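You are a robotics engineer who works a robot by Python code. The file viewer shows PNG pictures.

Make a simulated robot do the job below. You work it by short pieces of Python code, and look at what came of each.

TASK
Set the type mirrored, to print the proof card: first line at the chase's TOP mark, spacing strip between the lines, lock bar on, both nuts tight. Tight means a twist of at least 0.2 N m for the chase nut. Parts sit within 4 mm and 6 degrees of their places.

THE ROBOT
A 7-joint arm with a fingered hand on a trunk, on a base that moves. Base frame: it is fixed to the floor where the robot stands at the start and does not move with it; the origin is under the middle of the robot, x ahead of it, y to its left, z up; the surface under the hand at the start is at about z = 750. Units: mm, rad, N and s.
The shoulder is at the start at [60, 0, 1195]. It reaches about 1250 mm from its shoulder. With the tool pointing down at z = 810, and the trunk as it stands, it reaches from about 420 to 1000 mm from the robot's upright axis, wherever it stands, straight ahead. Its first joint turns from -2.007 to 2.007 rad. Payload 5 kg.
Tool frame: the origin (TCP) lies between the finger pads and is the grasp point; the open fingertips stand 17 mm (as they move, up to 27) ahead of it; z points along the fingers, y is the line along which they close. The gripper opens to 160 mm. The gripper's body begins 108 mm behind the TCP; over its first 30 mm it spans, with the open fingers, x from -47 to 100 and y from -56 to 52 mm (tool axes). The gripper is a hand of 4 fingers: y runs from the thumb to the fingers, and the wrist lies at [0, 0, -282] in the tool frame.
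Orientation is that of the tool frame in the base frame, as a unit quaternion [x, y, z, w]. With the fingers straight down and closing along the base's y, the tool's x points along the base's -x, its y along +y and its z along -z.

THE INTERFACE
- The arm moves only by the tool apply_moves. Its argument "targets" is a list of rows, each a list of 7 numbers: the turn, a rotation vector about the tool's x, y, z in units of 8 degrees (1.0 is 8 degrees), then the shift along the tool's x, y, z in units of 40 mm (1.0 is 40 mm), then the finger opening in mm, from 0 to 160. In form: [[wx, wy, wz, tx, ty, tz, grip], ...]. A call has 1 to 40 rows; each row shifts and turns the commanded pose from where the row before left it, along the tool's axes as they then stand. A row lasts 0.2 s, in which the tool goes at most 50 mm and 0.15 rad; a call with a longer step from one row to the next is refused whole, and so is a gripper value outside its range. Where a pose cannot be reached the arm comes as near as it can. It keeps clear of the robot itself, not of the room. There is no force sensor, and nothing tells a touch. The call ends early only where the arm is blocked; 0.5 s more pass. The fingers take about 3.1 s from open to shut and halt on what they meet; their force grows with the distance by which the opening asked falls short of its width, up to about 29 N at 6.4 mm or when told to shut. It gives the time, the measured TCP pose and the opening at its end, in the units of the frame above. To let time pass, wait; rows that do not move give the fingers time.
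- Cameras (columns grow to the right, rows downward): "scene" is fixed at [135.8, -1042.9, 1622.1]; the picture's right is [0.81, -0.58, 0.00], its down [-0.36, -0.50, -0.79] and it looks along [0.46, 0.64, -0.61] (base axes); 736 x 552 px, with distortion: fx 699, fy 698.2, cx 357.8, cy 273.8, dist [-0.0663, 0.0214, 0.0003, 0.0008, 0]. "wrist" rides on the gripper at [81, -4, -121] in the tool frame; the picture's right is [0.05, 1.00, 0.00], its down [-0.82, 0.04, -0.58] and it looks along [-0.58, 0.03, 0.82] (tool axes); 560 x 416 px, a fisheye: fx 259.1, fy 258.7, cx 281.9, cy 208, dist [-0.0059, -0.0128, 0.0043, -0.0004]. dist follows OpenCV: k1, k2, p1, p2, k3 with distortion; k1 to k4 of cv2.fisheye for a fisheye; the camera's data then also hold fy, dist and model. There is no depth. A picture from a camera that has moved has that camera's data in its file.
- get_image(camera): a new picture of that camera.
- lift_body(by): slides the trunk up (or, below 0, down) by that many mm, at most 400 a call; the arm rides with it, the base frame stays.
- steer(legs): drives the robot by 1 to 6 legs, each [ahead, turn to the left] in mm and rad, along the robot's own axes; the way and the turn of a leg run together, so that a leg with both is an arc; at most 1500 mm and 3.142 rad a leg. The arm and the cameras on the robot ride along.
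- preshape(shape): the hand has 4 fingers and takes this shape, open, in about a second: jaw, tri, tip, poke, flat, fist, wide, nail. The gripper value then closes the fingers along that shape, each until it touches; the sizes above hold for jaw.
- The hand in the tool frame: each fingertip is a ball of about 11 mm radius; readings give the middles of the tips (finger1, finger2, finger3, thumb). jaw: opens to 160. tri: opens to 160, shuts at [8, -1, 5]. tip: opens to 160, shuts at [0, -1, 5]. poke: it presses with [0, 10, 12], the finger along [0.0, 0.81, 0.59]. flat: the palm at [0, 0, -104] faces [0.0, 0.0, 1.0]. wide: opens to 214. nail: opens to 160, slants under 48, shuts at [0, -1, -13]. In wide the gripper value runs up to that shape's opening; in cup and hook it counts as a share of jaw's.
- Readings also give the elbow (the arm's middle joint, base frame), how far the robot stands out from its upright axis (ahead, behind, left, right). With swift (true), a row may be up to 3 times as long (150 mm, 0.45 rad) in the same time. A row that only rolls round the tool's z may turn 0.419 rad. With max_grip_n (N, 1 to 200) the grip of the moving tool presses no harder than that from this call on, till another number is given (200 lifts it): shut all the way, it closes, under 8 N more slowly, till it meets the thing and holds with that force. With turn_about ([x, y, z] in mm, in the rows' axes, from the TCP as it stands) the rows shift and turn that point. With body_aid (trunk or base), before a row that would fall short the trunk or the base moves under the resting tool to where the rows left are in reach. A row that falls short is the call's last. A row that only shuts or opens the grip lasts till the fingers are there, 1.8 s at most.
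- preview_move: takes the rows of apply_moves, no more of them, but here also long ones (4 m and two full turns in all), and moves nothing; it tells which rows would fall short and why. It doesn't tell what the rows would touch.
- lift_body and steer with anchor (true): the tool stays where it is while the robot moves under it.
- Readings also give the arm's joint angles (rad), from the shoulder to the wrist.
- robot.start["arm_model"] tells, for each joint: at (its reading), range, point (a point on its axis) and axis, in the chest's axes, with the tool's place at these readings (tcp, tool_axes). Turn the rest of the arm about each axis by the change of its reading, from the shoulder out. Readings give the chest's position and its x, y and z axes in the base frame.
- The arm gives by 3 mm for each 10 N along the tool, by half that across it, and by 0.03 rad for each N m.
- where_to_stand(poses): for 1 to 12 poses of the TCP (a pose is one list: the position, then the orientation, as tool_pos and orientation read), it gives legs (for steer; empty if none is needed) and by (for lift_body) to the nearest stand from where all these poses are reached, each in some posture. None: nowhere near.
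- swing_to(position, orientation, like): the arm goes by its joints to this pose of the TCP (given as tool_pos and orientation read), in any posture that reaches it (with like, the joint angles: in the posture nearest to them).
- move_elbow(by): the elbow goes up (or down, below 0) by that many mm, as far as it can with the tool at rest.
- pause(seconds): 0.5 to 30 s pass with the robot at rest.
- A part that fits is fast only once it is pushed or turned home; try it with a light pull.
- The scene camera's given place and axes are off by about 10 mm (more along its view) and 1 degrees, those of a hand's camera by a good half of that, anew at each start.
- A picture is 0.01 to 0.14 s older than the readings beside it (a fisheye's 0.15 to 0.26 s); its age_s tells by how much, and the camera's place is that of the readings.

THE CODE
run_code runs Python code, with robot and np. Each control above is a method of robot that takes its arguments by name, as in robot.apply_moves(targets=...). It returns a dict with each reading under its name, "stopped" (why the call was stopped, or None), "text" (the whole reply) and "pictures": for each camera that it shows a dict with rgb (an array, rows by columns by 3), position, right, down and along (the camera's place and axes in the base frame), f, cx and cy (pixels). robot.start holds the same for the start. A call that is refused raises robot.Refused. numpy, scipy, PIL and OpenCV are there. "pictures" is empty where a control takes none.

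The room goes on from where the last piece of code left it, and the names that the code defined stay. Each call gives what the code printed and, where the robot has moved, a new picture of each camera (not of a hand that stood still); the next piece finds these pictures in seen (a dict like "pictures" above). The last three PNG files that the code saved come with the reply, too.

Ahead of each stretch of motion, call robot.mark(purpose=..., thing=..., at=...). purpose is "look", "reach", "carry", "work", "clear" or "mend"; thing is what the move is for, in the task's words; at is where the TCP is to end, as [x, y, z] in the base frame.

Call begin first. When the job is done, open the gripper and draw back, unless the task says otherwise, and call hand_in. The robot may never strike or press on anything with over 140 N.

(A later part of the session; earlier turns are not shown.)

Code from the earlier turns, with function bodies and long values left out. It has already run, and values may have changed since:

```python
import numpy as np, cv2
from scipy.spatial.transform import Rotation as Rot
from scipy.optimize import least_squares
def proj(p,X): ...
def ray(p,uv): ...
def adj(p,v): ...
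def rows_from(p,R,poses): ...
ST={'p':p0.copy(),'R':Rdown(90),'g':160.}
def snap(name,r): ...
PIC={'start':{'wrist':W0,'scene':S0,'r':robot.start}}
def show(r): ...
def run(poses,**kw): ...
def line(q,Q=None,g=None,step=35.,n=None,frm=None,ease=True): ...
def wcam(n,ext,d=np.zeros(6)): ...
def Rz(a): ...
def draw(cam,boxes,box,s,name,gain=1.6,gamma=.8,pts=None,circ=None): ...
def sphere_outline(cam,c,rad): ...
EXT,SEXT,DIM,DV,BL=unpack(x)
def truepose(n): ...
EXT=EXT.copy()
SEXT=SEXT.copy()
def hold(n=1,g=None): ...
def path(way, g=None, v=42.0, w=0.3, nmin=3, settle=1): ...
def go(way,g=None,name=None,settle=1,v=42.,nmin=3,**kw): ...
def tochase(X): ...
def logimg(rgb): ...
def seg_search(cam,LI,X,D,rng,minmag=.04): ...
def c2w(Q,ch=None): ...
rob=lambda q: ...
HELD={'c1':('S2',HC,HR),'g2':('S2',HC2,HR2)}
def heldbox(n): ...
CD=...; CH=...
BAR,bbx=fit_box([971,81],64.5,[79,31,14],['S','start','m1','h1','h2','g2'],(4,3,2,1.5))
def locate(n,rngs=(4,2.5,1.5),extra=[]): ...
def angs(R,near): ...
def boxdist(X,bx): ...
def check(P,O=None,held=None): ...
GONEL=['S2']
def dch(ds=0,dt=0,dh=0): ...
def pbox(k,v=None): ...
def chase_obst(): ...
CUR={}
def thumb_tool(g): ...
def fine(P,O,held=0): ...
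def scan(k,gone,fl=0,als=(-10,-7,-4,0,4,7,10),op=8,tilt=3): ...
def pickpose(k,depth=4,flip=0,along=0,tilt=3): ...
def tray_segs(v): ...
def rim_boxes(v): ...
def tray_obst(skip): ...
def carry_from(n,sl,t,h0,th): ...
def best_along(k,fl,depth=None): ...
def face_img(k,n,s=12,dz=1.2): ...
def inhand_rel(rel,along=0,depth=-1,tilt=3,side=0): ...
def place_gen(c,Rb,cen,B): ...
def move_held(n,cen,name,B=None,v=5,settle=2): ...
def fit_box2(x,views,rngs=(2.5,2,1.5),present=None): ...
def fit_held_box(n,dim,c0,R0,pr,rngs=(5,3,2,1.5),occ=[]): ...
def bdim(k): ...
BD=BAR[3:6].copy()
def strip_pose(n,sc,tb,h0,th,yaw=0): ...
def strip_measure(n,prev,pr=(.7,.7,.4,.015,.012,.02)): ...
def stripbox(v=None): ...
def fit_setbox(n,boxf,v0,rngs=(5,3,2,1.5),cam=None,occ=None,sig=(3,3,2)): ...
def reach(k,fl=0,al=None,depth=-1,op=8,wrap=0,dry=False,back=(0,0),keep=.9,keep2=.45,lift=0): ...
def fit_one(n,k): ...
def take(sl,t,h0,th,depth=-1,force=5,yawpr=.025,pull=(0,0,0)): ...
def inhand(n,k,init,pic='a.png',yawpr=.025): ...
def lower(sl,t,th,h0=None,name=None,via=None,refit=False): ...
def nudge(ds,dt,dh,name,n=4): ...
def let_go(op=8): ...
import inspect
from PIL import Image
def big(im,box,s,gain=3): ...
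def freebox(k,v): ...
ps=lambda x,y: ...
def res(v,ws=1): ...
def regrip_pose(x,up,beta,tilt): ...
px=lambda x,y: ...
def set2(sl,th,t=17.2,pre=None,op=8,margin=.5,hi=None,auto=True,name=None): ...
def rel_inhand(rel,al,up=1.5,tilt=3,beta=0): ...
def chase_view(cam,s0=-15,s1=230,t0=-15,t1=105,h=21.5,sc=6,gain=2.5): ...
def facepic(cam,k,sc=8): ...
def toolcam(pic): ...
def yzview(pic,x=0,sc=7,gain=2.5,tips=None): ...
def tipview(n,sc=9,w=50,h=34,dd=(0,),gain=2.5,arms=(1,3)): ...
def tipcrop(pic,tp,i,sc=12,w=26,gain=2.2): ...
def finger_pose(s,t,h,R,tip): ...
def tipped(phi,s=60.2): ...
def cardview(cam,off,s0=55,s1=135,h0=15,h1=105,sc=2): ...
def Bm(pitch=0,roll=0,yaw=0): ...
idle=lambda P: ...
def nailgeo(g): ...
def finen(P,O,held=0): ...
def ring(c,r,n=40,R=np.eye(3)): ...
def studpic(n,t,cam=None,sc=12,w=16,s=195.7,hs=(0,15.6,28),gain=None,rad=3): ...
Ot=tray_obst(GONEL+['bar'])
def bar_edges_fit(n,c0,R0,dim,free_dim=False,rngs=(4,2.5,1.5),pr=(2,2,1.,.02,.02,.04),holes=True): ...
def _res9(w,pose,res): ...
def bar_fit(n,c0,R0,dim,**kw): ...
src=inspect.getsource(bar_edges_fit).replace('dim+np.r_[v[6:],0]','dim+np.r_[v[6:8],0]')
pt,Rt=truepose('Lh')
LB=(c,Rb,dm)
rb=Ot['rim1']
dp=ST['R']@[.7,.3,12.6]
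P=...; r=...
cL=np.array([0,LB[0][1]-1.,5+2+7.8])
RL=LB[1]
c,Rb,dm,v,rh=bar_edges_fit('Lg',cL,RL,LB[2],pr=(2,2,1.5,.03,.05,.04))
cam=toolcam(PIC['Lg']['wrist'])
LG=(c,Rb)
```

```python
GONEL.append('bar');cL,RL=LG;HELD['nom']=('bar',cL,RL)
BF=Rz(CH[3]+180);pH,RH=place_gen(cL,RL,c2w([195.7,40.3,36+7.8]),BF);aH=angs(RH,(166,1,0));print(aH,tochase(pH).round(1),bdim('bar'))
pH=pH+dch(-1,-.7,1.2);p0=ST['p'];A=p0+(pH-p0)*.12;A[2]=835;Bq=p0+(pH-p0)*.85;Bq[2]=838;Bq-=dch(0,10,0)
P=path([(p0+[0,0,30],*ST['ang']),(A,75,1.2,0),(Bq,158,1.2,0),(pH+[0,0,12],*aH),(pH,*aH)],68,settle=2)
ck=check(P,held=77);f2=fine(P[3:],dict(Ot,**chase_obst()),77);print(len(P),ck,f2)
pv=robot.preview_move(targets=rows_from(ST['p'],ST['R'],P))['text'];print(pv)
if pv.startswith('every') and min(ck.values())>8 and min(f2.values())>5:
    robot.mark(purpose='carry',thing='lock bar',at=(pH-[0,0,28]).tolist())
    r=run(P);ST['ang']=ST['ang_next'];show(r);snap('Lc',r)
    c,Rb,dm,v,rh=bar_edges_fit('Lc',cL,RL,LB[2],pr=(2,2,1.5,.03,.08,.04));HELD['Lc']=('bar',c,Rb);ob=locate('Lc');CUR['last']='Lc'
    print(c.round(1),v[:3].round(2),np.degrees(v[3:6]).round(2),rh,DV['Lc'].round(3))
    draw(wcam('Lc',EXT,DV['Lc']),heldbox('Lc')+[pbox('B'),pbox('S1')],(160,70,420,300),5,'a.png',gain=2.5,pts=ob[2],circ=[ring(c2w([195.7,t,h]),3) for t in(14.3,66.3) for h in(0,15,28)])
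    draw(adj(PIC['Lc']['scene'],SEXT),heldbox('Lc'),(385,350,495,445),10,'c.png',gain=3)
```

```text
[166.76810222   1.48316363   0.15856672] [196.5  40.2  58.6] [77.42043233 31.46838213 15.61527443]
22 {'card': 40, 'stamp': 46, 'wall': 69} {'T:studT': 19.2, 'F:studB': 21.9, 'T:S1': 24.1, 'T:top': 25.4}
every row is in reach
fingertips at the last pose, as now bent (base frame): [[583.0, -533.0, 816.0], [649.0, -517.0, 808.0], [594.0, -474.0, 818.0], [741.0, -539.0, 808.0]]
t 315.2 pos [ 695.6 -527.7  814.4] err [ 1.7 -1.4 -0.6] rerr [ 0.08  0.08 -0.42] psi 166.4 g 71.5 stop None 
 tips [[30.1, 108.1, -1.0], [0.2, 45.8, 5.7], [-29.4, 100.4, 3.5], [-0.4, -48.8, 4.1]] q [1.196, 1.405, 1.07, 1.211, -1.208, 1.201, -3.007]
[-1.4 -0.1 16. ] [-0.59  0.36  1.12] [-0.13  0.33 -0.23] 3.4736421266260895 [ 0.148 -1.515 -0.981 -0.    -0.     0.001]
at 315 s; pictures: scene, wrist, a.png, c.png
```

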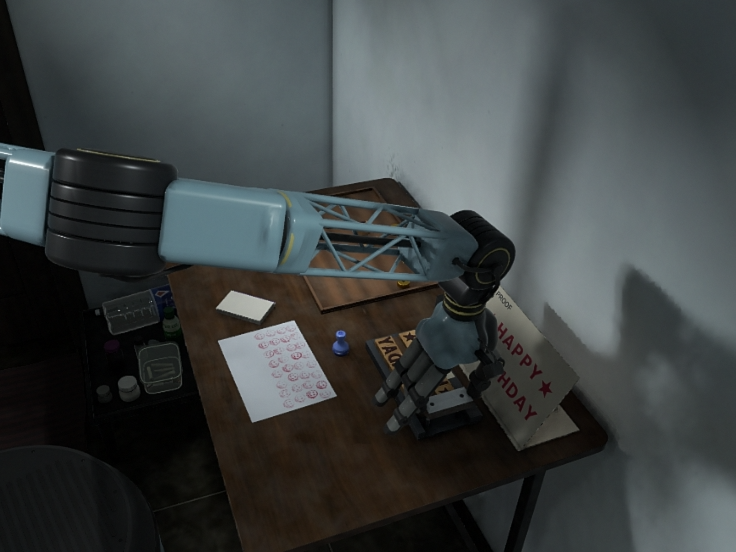

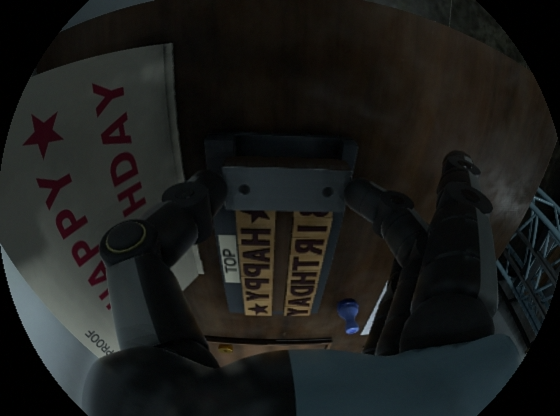

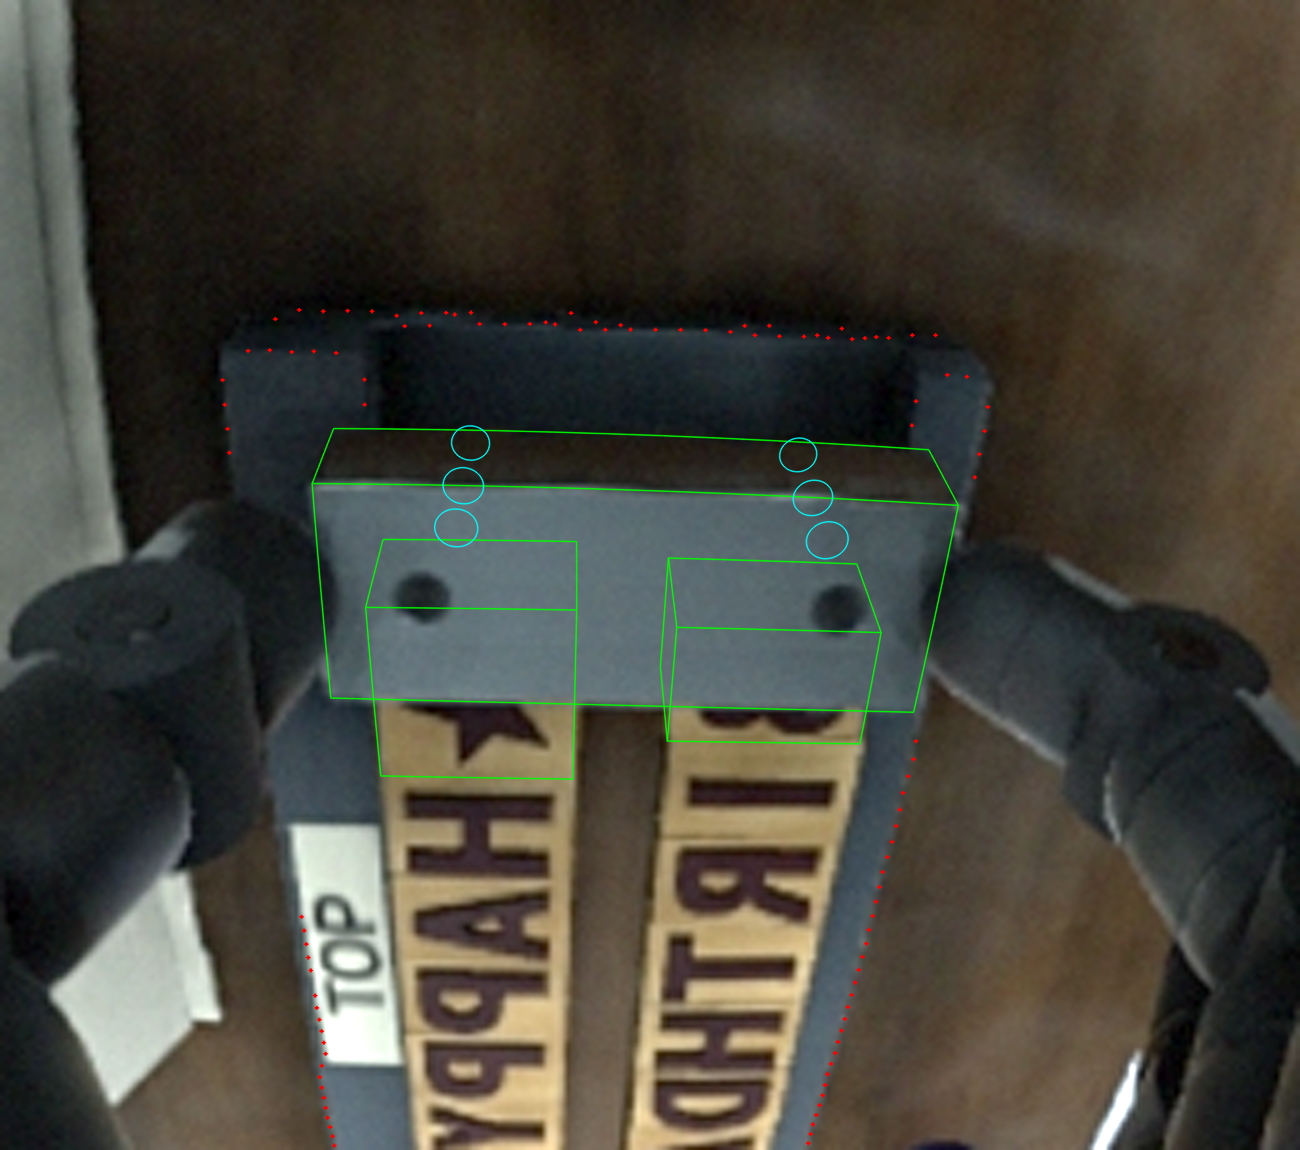

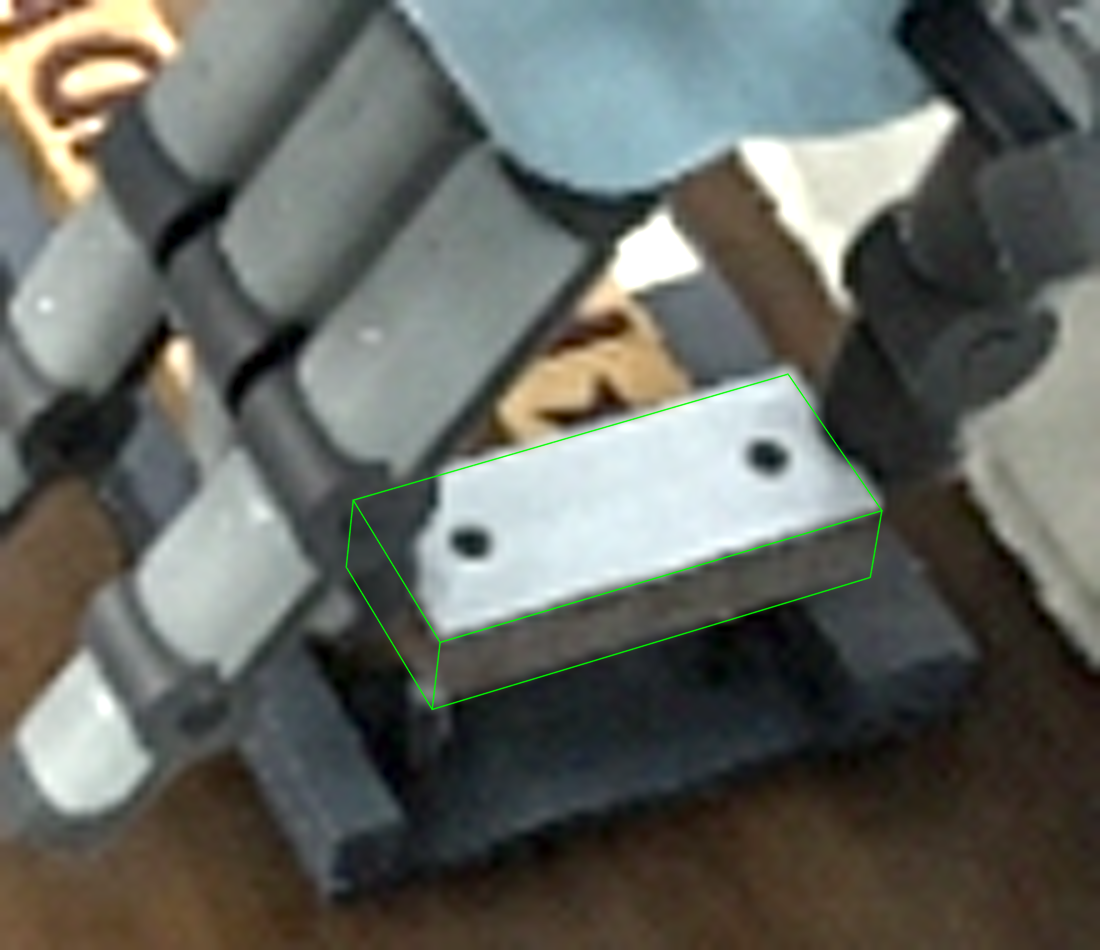

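```python
def holes_tool(n): k,c,Rb=HELD[n];return np.array([c+Rb@[26*sg,0,z] for z in(7.8,-7.8) for sg in(1,-1)])
def holes_chase(n): p,R=truepose(n);return tochase(p+holes_tool(n)@R.T)
def dark_centroid(cam,X,w=4):
    uv=proj(cam,X[None])[0];g=cam['rgb'].astype(float).mean(-1)
    for _ in range(3):
        x0,y0=np.round(uv).astype(int);P_=g[y0-w:y0+w+1,x0-w:x0+w+1];yy,xx=np.mgrid[y0-w:y0+w+1,x0-w:x0+w+1];m=np.hypot(xx-uv[0],yy-uv[1])<=w-.3
        wt=np.clip(np.percentile(P_[m],75)*.9-P_,0,None)*m;uv=np.array([(wt*xx).sum(),(wt*yy).sum()])/wt.sum()
    return uv
def scene_holes(n):
    cam=adj(PIC[n]['scene'],SEXT);p,R=truepose(n);X=p+holes_tool(n)[:2]@R.T;o=[]
    for x in X:
        uv=dark_centroid(cam,x);d=ray(cam,uv)[0];o.append((tochase(np.array(cam['position'])+d*(x[2]-cam['position'][2])/d[2]),uv-proj(cam,x[None])[0]))
    return o
print(holes_chase('Lc').round(2));print(scene_holes('Lc'))
# bias of the scene camera at the studs
cs=adj(PIC['Lh']['scene'],SEXT)
Image.fromarray(np.hstack([studpic('Lh',t,cam=cs,sc=20,w=8,hs=(0,14.5,28)) for t in(14.3,66.3)])).save('a.png')
print(CD)
```

```text
[[197.89  16.73  50.05]
 [197.84  68.73  50.06]
 [197.96  16.74  34.45]
 [197.91  68.74  34.46]]
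[(array([196.76068833,  17.47762785,  50.0527712 ]), array([ 0.11244277, -0.63278209])), (array([197.11870047,  69.83856255,  50.05981416]), array([ 0.40392792, -0.49700917]))]
[ 80.68063752 215.76982445  11.96956019  11.15573013  11.3514443   21.32535413   5.69590921]
at 315 s; pictures: a.png
```

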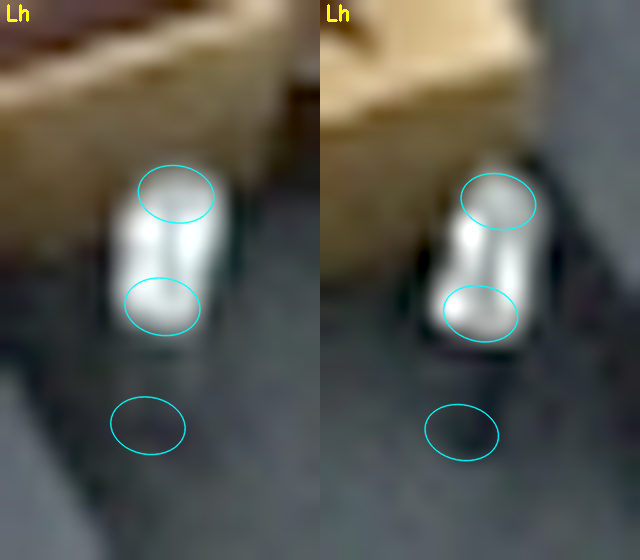

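```python
def bar_look(n,prev,pics=True):
    k,c0,R0=HELD[prev];c,Rb,dm,v,rh=bar_edges_fit(n,c0,R0,LB[2],pr=(1,1,1.5,.03,.08,.03),rngs=(3,2,1.5));HELD[n]=('bar',c,Rb);ob=locate(n);CUR['last']=n
    print('in hand',c.round(1),v[:3].round(2),np.degrees(v[3:6]).round(2),'DV',DV[n][:3].round(1));print(holes_chase(n).round(2).tolist());print([(a.round(1).tolist(),b.round(2).tolist()) for a,b in scene_holes(n)])
    if pics:
        draw(wcam(n,EXT,DV[n]),heldbox(n),(170,90,410,270),5,'a.png',gain=3,pts=ob[2],circ=[ring(c2w([195.7,t,h]),3) for t in(14.3,66.3) for h in(28,)])
        draw(adj(PIC[n]['scene'],SEXT),[],(385,360,495,445),10,'c.png',gain=3)
r=go([(ST['p']+dch(-2.6,-2.45,-4.0),*ST['ang'])],68,name='Ld',v=4,settle=2);bar_look('Ld','Lc')
```

```text
t 316.5 pos [ 692.2 -524.9  809.9] err [ 0.1 -1.7 -1.1] rerr [ 0.08  0.08 -0.42] psi 166.4 g 71.5 stop None 
 tips [[30.1, 108.1, -1.0], [0.2, 45.8, 5.7], [-29.4, 100.4, 3.5], [-0.4, -48.8, 4.1]] q [1.199, 1.405, 1.065, 1.225, -1.211, 1.19, -2.997]
in hand [-1.6 -0.1 16.3] [-0.21  0.03  0.33] [ 0.06 -0.29  0.01] DV [ 0.5 -1.2 -0.3]
[[195.83, 13.76, 45.36], [195.81, 65.76, 45.35], [195.82, 13.76, 29.76], [195.8, 65.76, 29.75]]
[([194.9, 14.4, 45.4], [0.14, -0.53]), ([195.0, 66.6, 45.3], [0.23, -0.47])]
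at 317 s; pictures: scene, wrist, a.png, c.png
```

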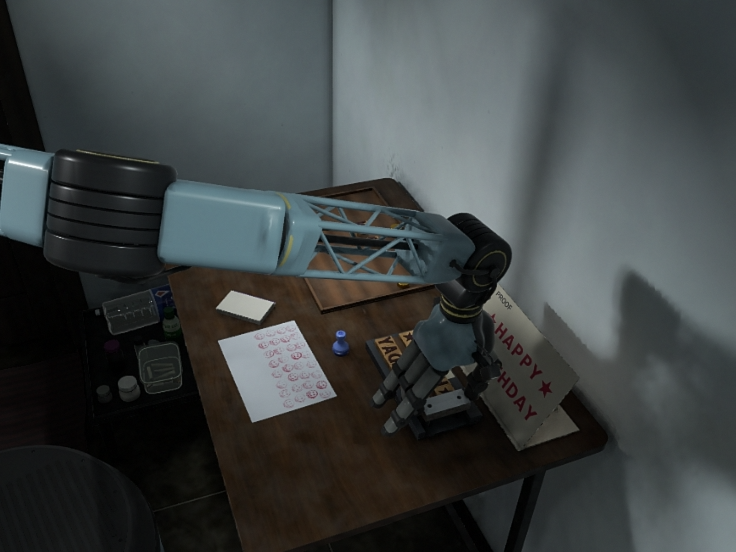

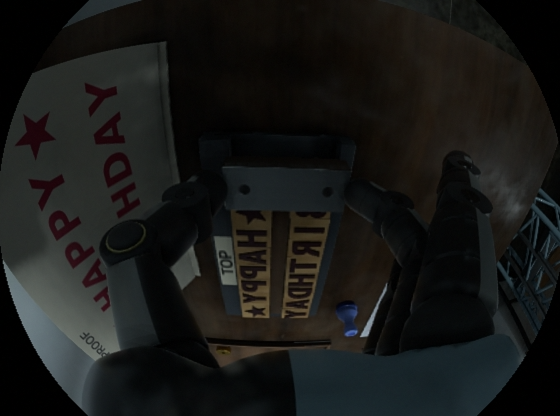

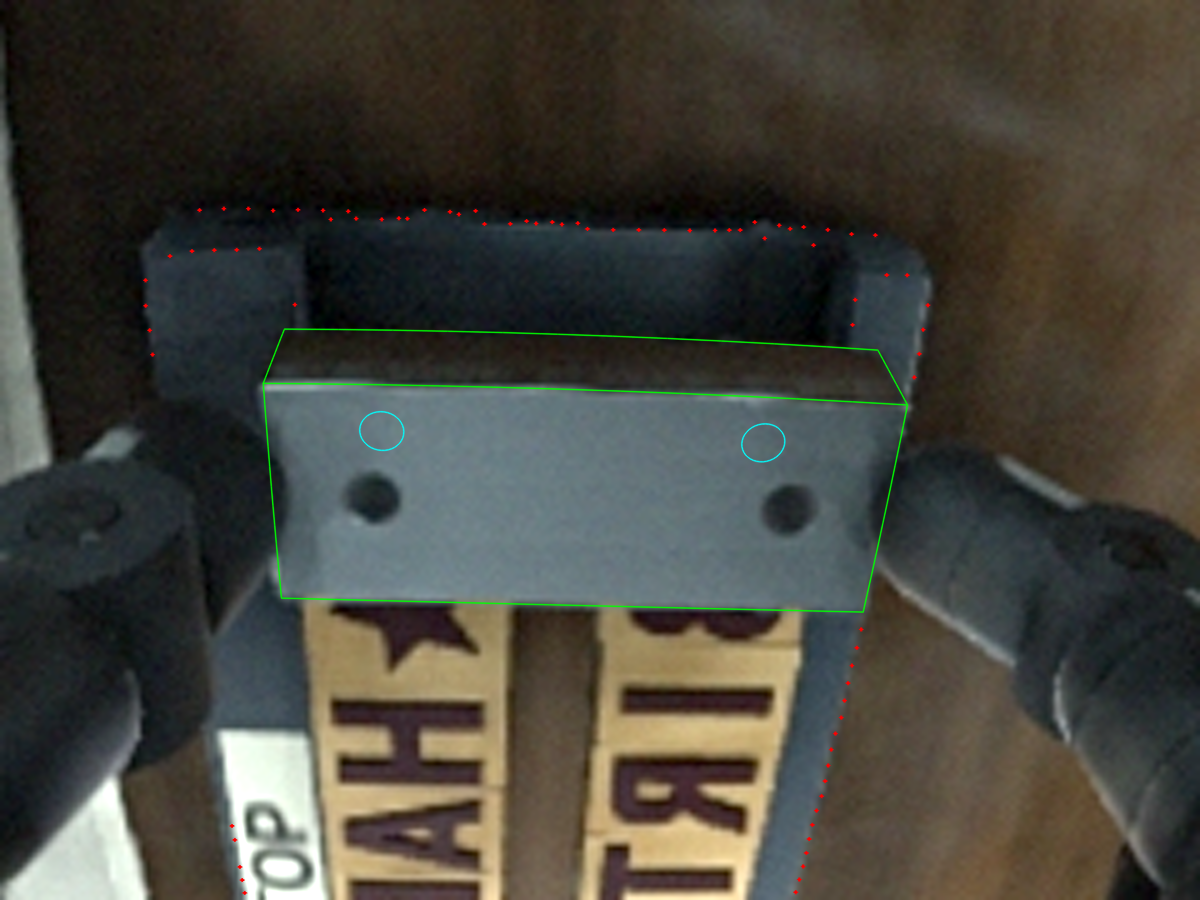

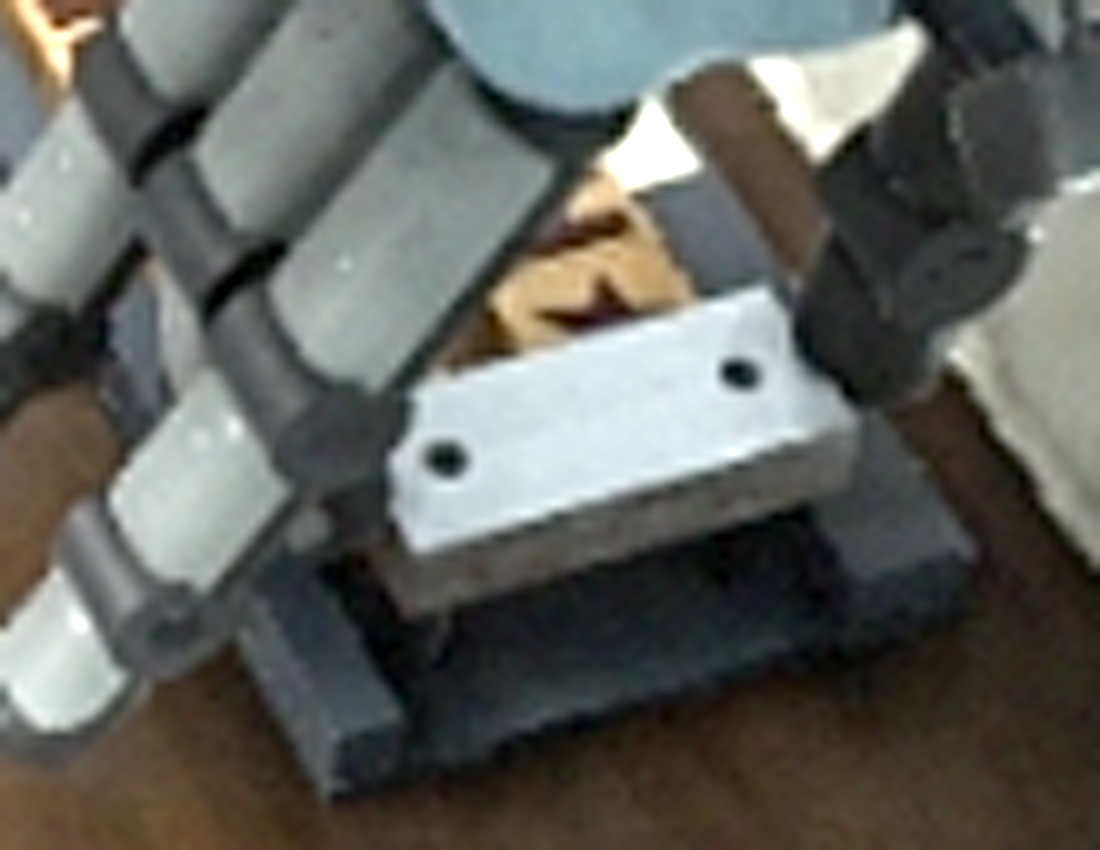

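```python
import inspect
bar_look('Ld','Ld')
Image.fromarray(big(PIC['Ld']['wrist']['rgb'],(120,40,460,330),3,2.5)).save('b.png')
print(tochase(ST['p']), tochase(truepose('Ld')[0]))
```

```text
in hand [-1.6 -0.1 16.3] [-0.03  0.    0.04] [-0.03 -0.04 -0.02] DV [ 0.5 -1.2 -0.3]
[[195.81, 13.76, 45.34], [195.78, 65.76, 45.29], [195.79, 13.75, 29.74], [195.76, 65.75, 29.69]]
[([194.9, 14.5, 45.3], [0.14, -0.53]), ([195.0, 66.6, 45.3], [0.24, -0.48])]
[192.94574835  37.08010112  55.84054454] [197.48143787  40.10267436  53.83467328]
at 317 s; pictures: a.png, c.png, b.png
```

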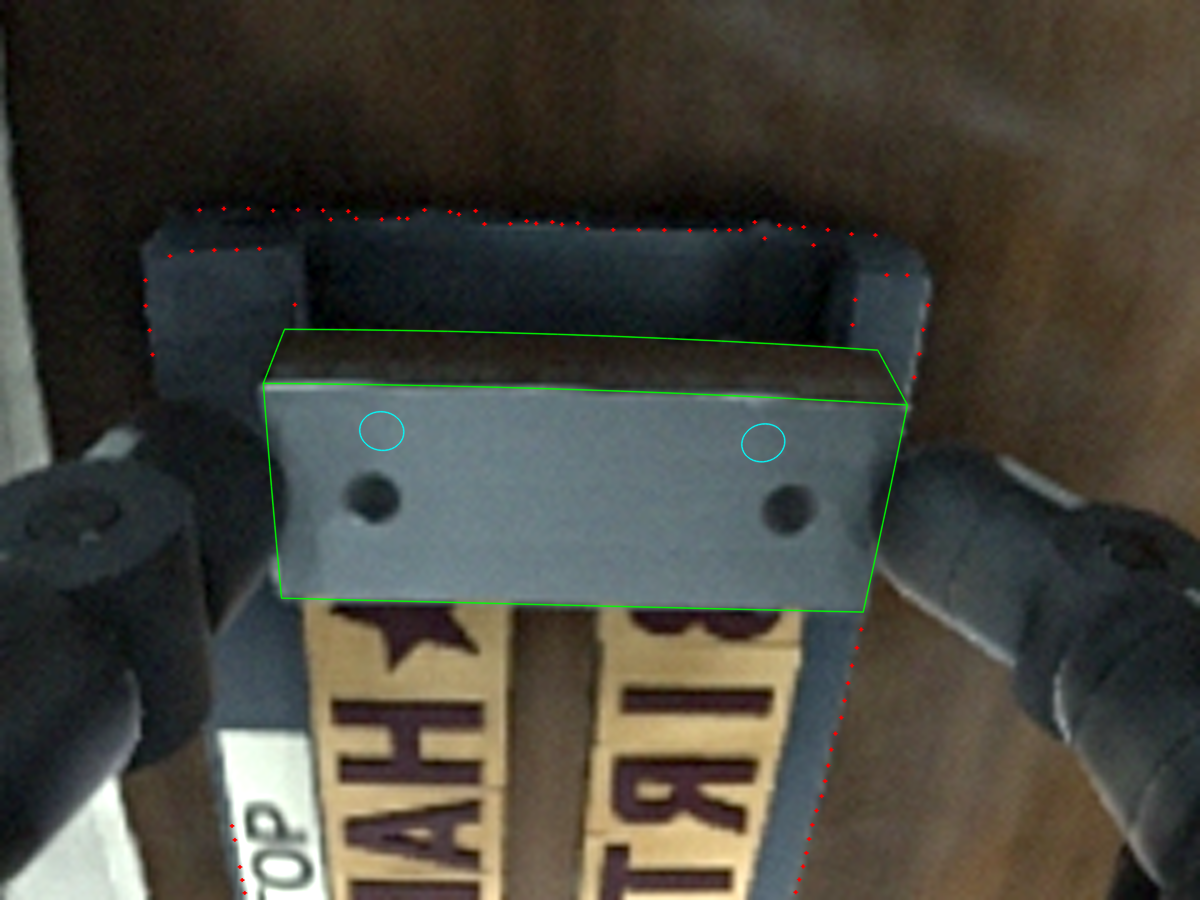

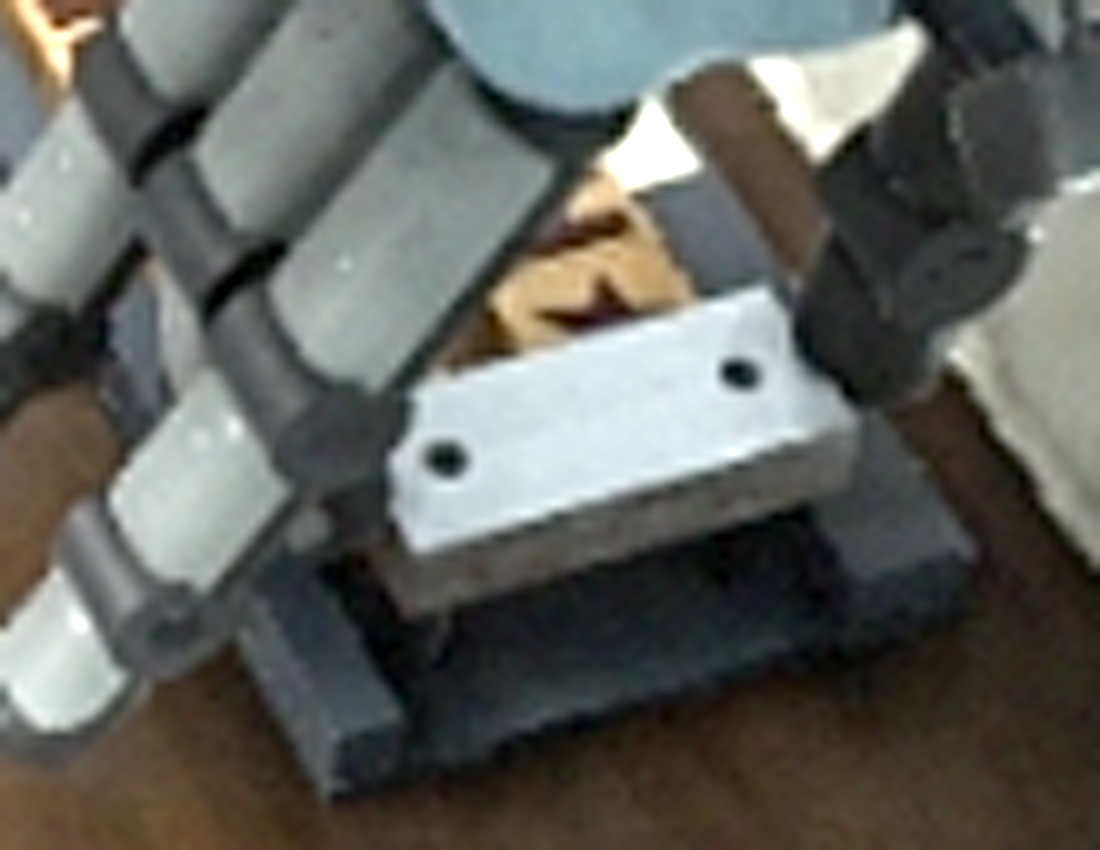

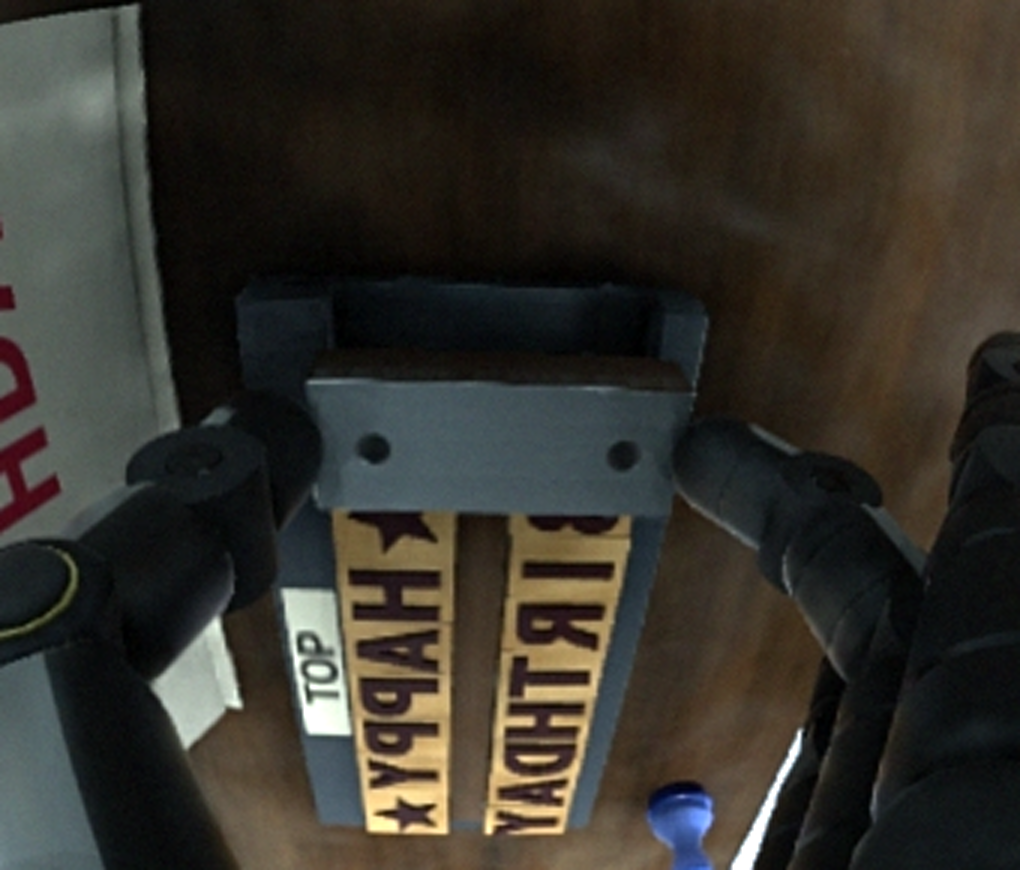

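```python
robot.mark(purpose='carry',thing='lock bar',at=(ST['p']+dch(-.2,.5,-21)).round(0).tolist())
go([(ST['p']+dch(-.2,.5,-1),*ST['ang']),(ST['p']+dch(-.2,.5,-6),*ST['ang'])],68,name='Le',v=3,settle=2)
bar_look('Le','Ld')
```

```text
t 318.0 pos [ 692.5 -526.1  802.2] err [-0.2 -2.9 -2.8] rerr [-0.    0.    0.16] psi 166.9 g 71.5 stop None 
 tips [[30.1, 108.1, -1.0], [0.2, 45.8, 5.7], [-29.4, 100.4, 3.5], [-0.4, -48.8, 4.1]] q [1.196, 1.412, 1.059, 1.22, -1.213, 1.185, -3.007]
in hand [-1.6 -0.1 16.1] [ 0.04 -0.02 -0.18] [ 0.18 -0.15  0.2 ] DV [ 0.1 -2.1 -1.2]
[[196.4, 14.15, 39.66], [196.1, 66.15, 39.74], [196.37, 14.17, 24.06], [196.07, 66.17, 24.14]]
[([195.8, 14.5, 39.7], [0.04, -0.34]), ([195.6, 66.7, 39.7], [0.17, -0.3])]
at 318 s; pictures: scene, wrist, a.png, c.png
```

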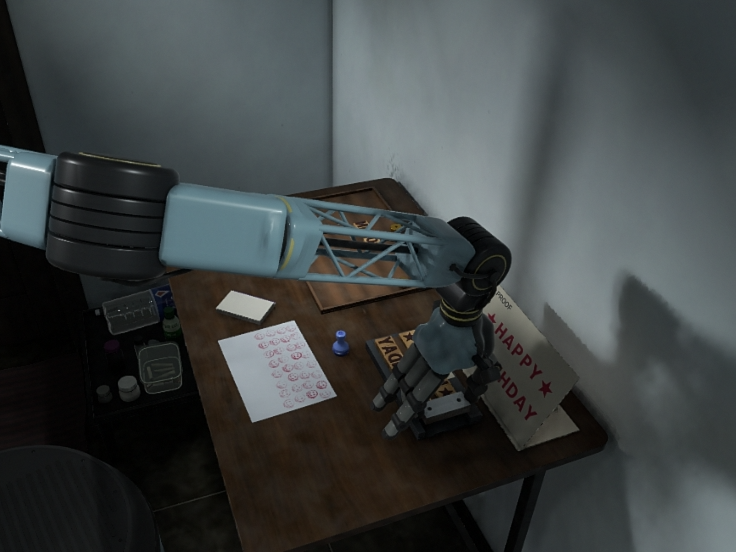

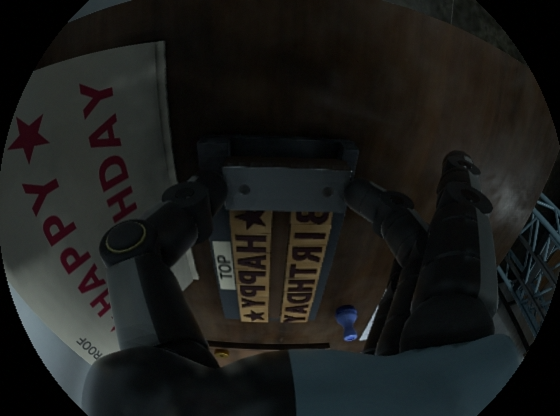

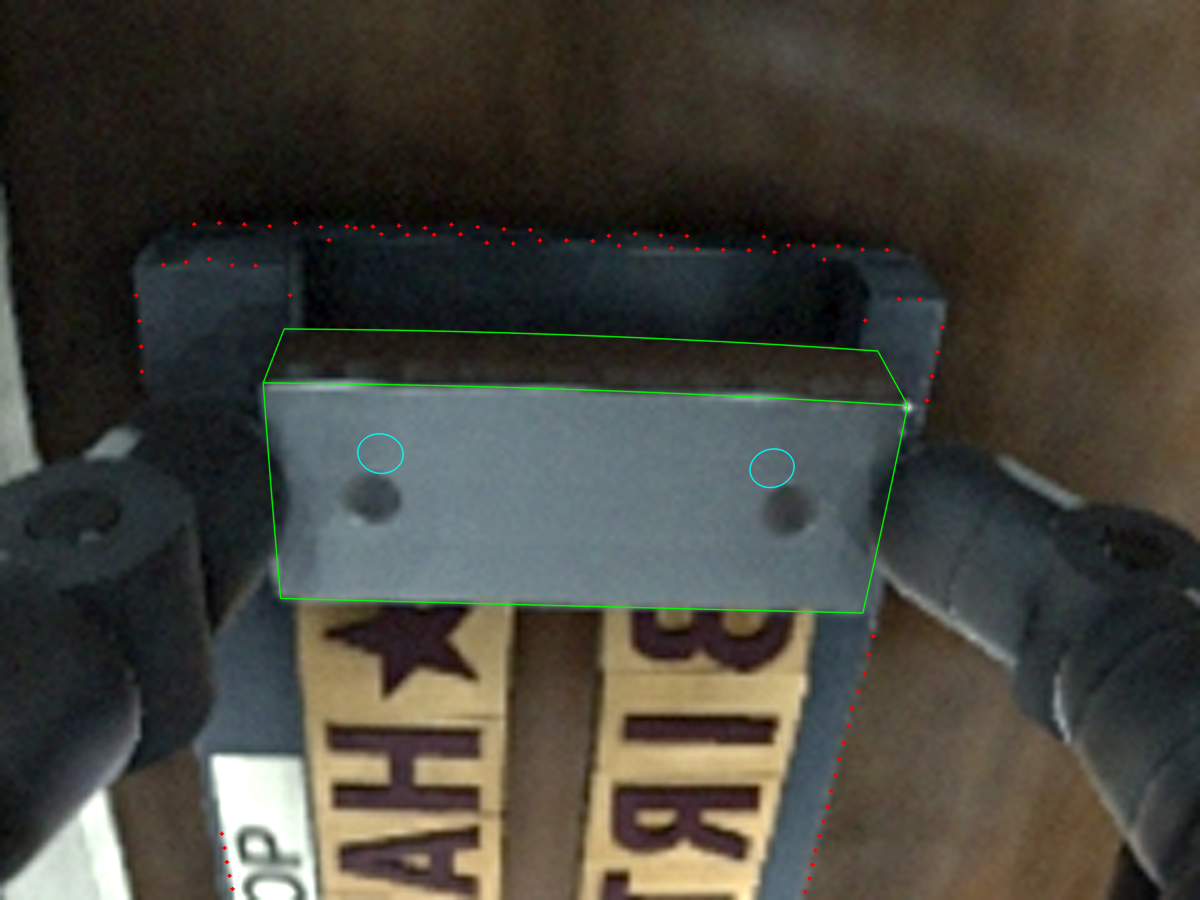

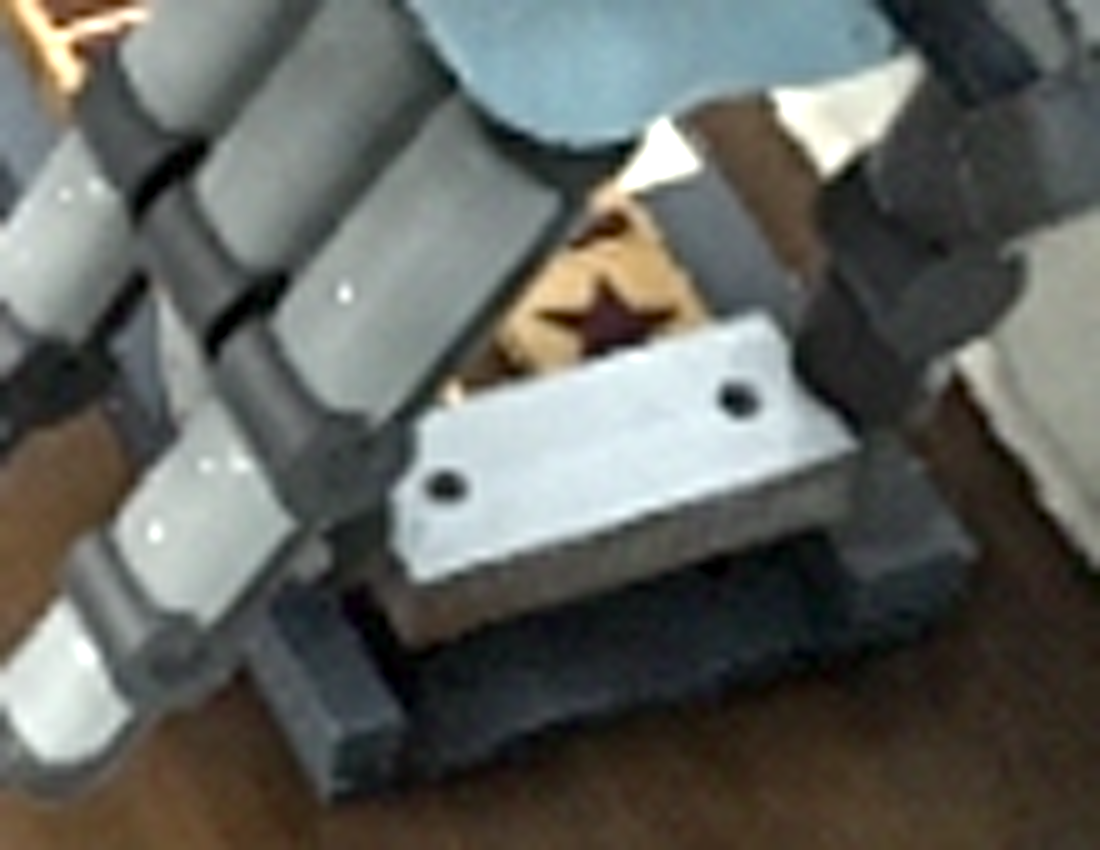

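```python
go([(ST['p']+dch(-.2,0,-9),*ST['ang'])],68,name='Lf',v=3.5,settle=2)
bar_look('Lf','Le')
```

```text
t 319.7 pos [ 692.4 -525.9  794.3] err [-0.3 -2.9 -1.7] rerr [-0.    0.    0.16] psi 166.9 g 71.5 stop None 
 tips [[30.1, 108.1, -1.0], [0.2, 45.8, 5.7], [-29.4, 100.4, 3.5], [-0.4, -48.8, 4.1]] q [1.192, 1.421, 1.051, 1.215, -1.215, 1.176, -3.009]
in hand [-1.3 -0.1 16. ] [ 0.28 -0.   -0.17] [-0.15  0.51 -0.34] DV [ 2.1 -1.8 -1.1]
[[196.35, 14.0, 30.68], [195.79, 65.99, 30.62], [196.43, 13.98, 15.08], [195.87, 65.98, 15.02]]
[([195.4, 14.5, 30.7], [0.04, -0.5]), ([195.0, 67.1, 30.6], [0.39, -0.53])]
at 320 s; pictures: scene, wrist, a.png, c.png
```

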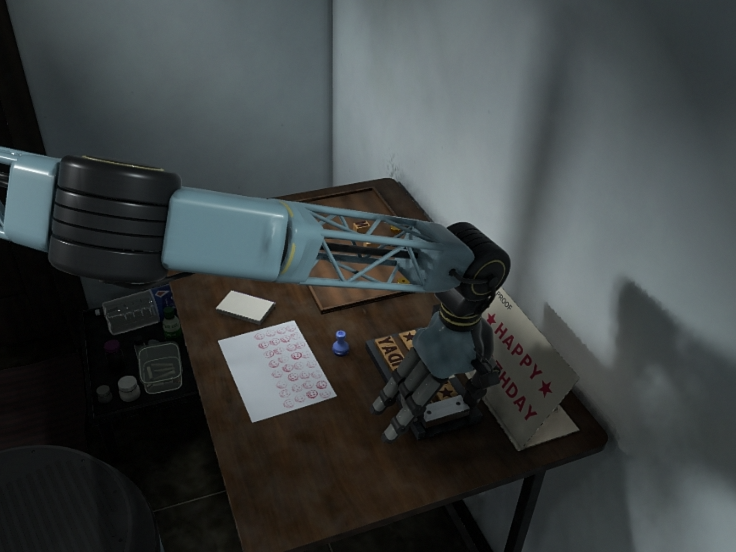

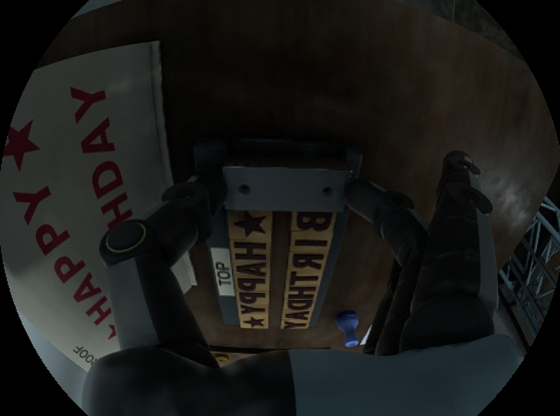

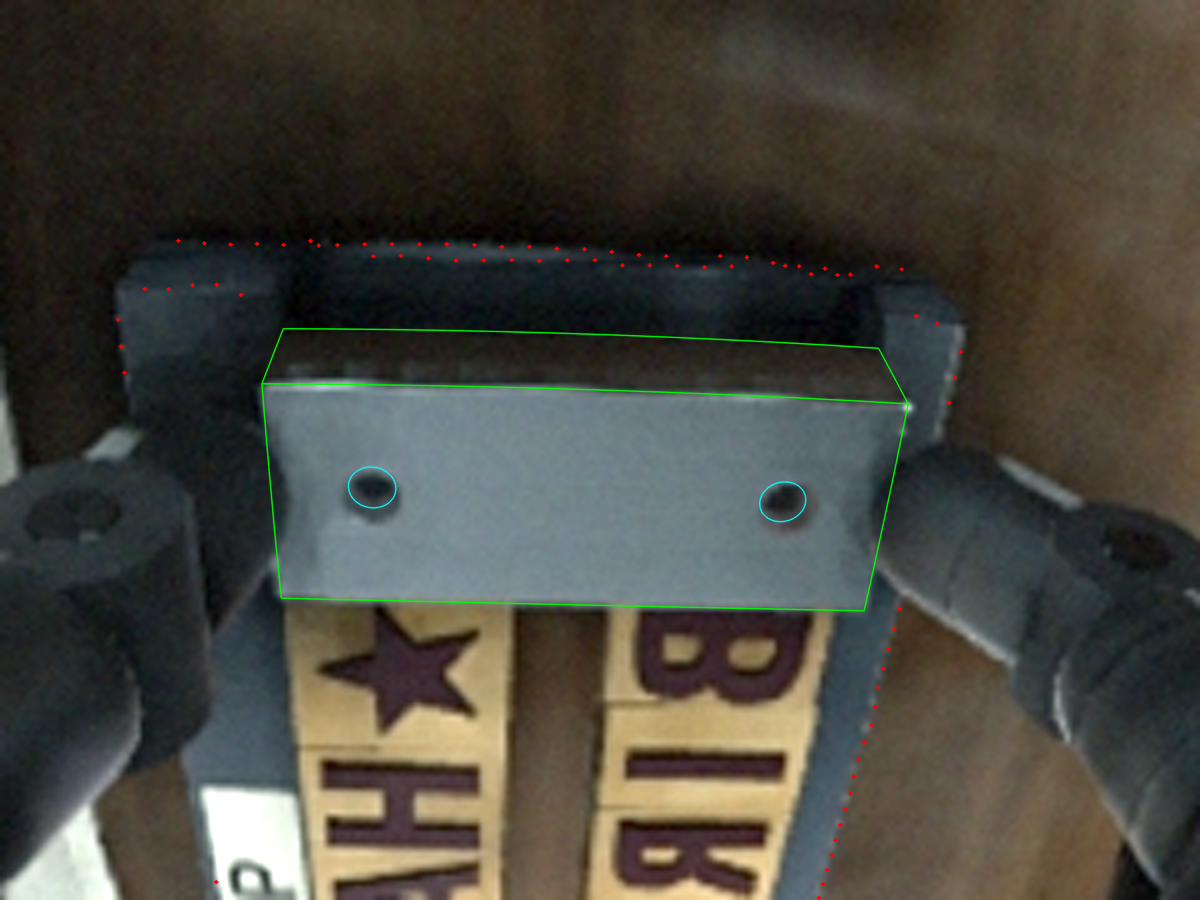

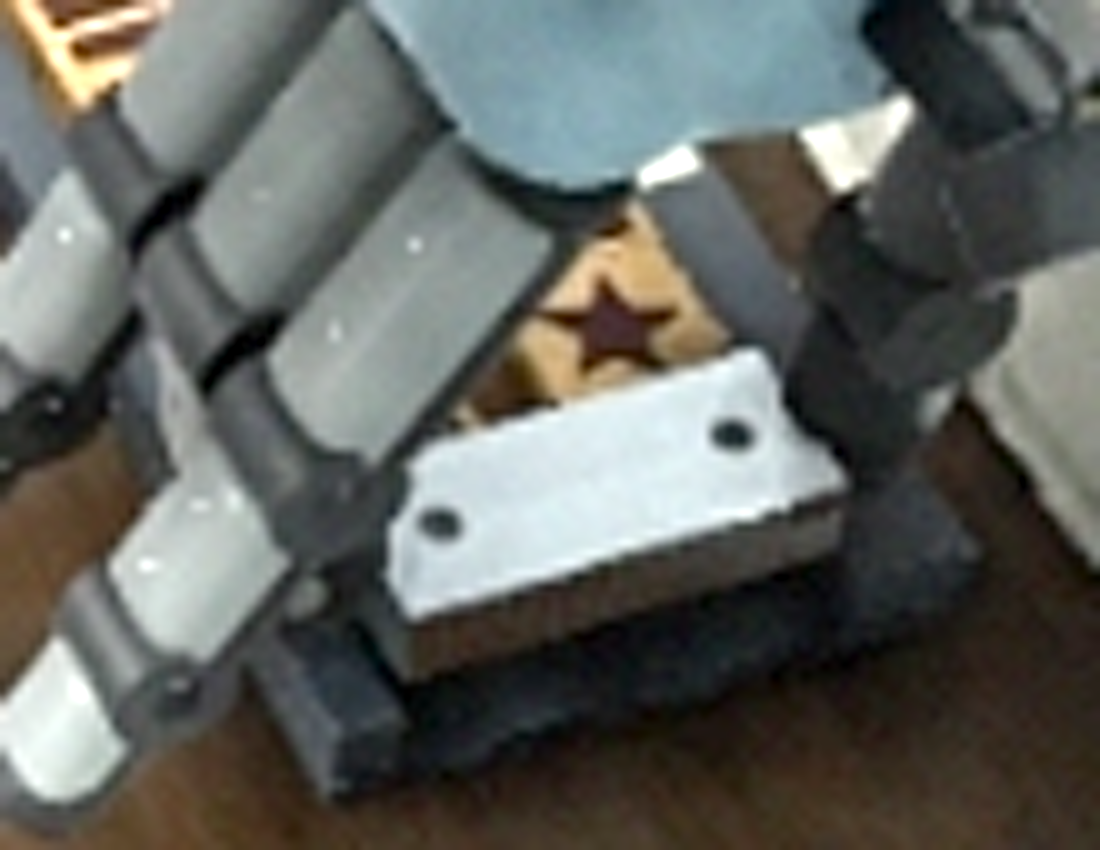

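```python
go([(ST['p']+dch(-.1,0,-6),*ST['ang'])],68,name='Lg',v=3.5,settle=2)
bar_look('Lg','Lf')
```

```text
t 321.2 pos [ 692.  -524.8  786.8] err [-0.7 -1.9 -3.2] rerr [-0.    0.    0.16] psi 166.9 g 71.5 stop None 
 tips [[30.1, 108.1, -1.0], [0.2, 45.8, 5.7], [-29.4, 100.4, 3.5], [-0.4, -48.8, 4.1]] q [1.194, 1.426, 1.058, 1.213, -1.223, 1.18, -3.007]
in hand [-1.4 -0.3 15.7] [-0.05 -0.18 -0.32] [-0.25 -0.02  0.25] DV [ 0.2 -1.7 -0.6]
[[196.54, 14.34, 25.23], [196.19, 66.34, 24.95], [196.64, 14.26, 9.63], [196.28, 66.25, 9.35]]
[([194.2, 11.5, 25.2], [-2.26, -0.57]), ([196.7, 66.2, 24.9], [0.09, 0.26])]
at 321 s; pictures: scene, wrist, a.png, c.png
```

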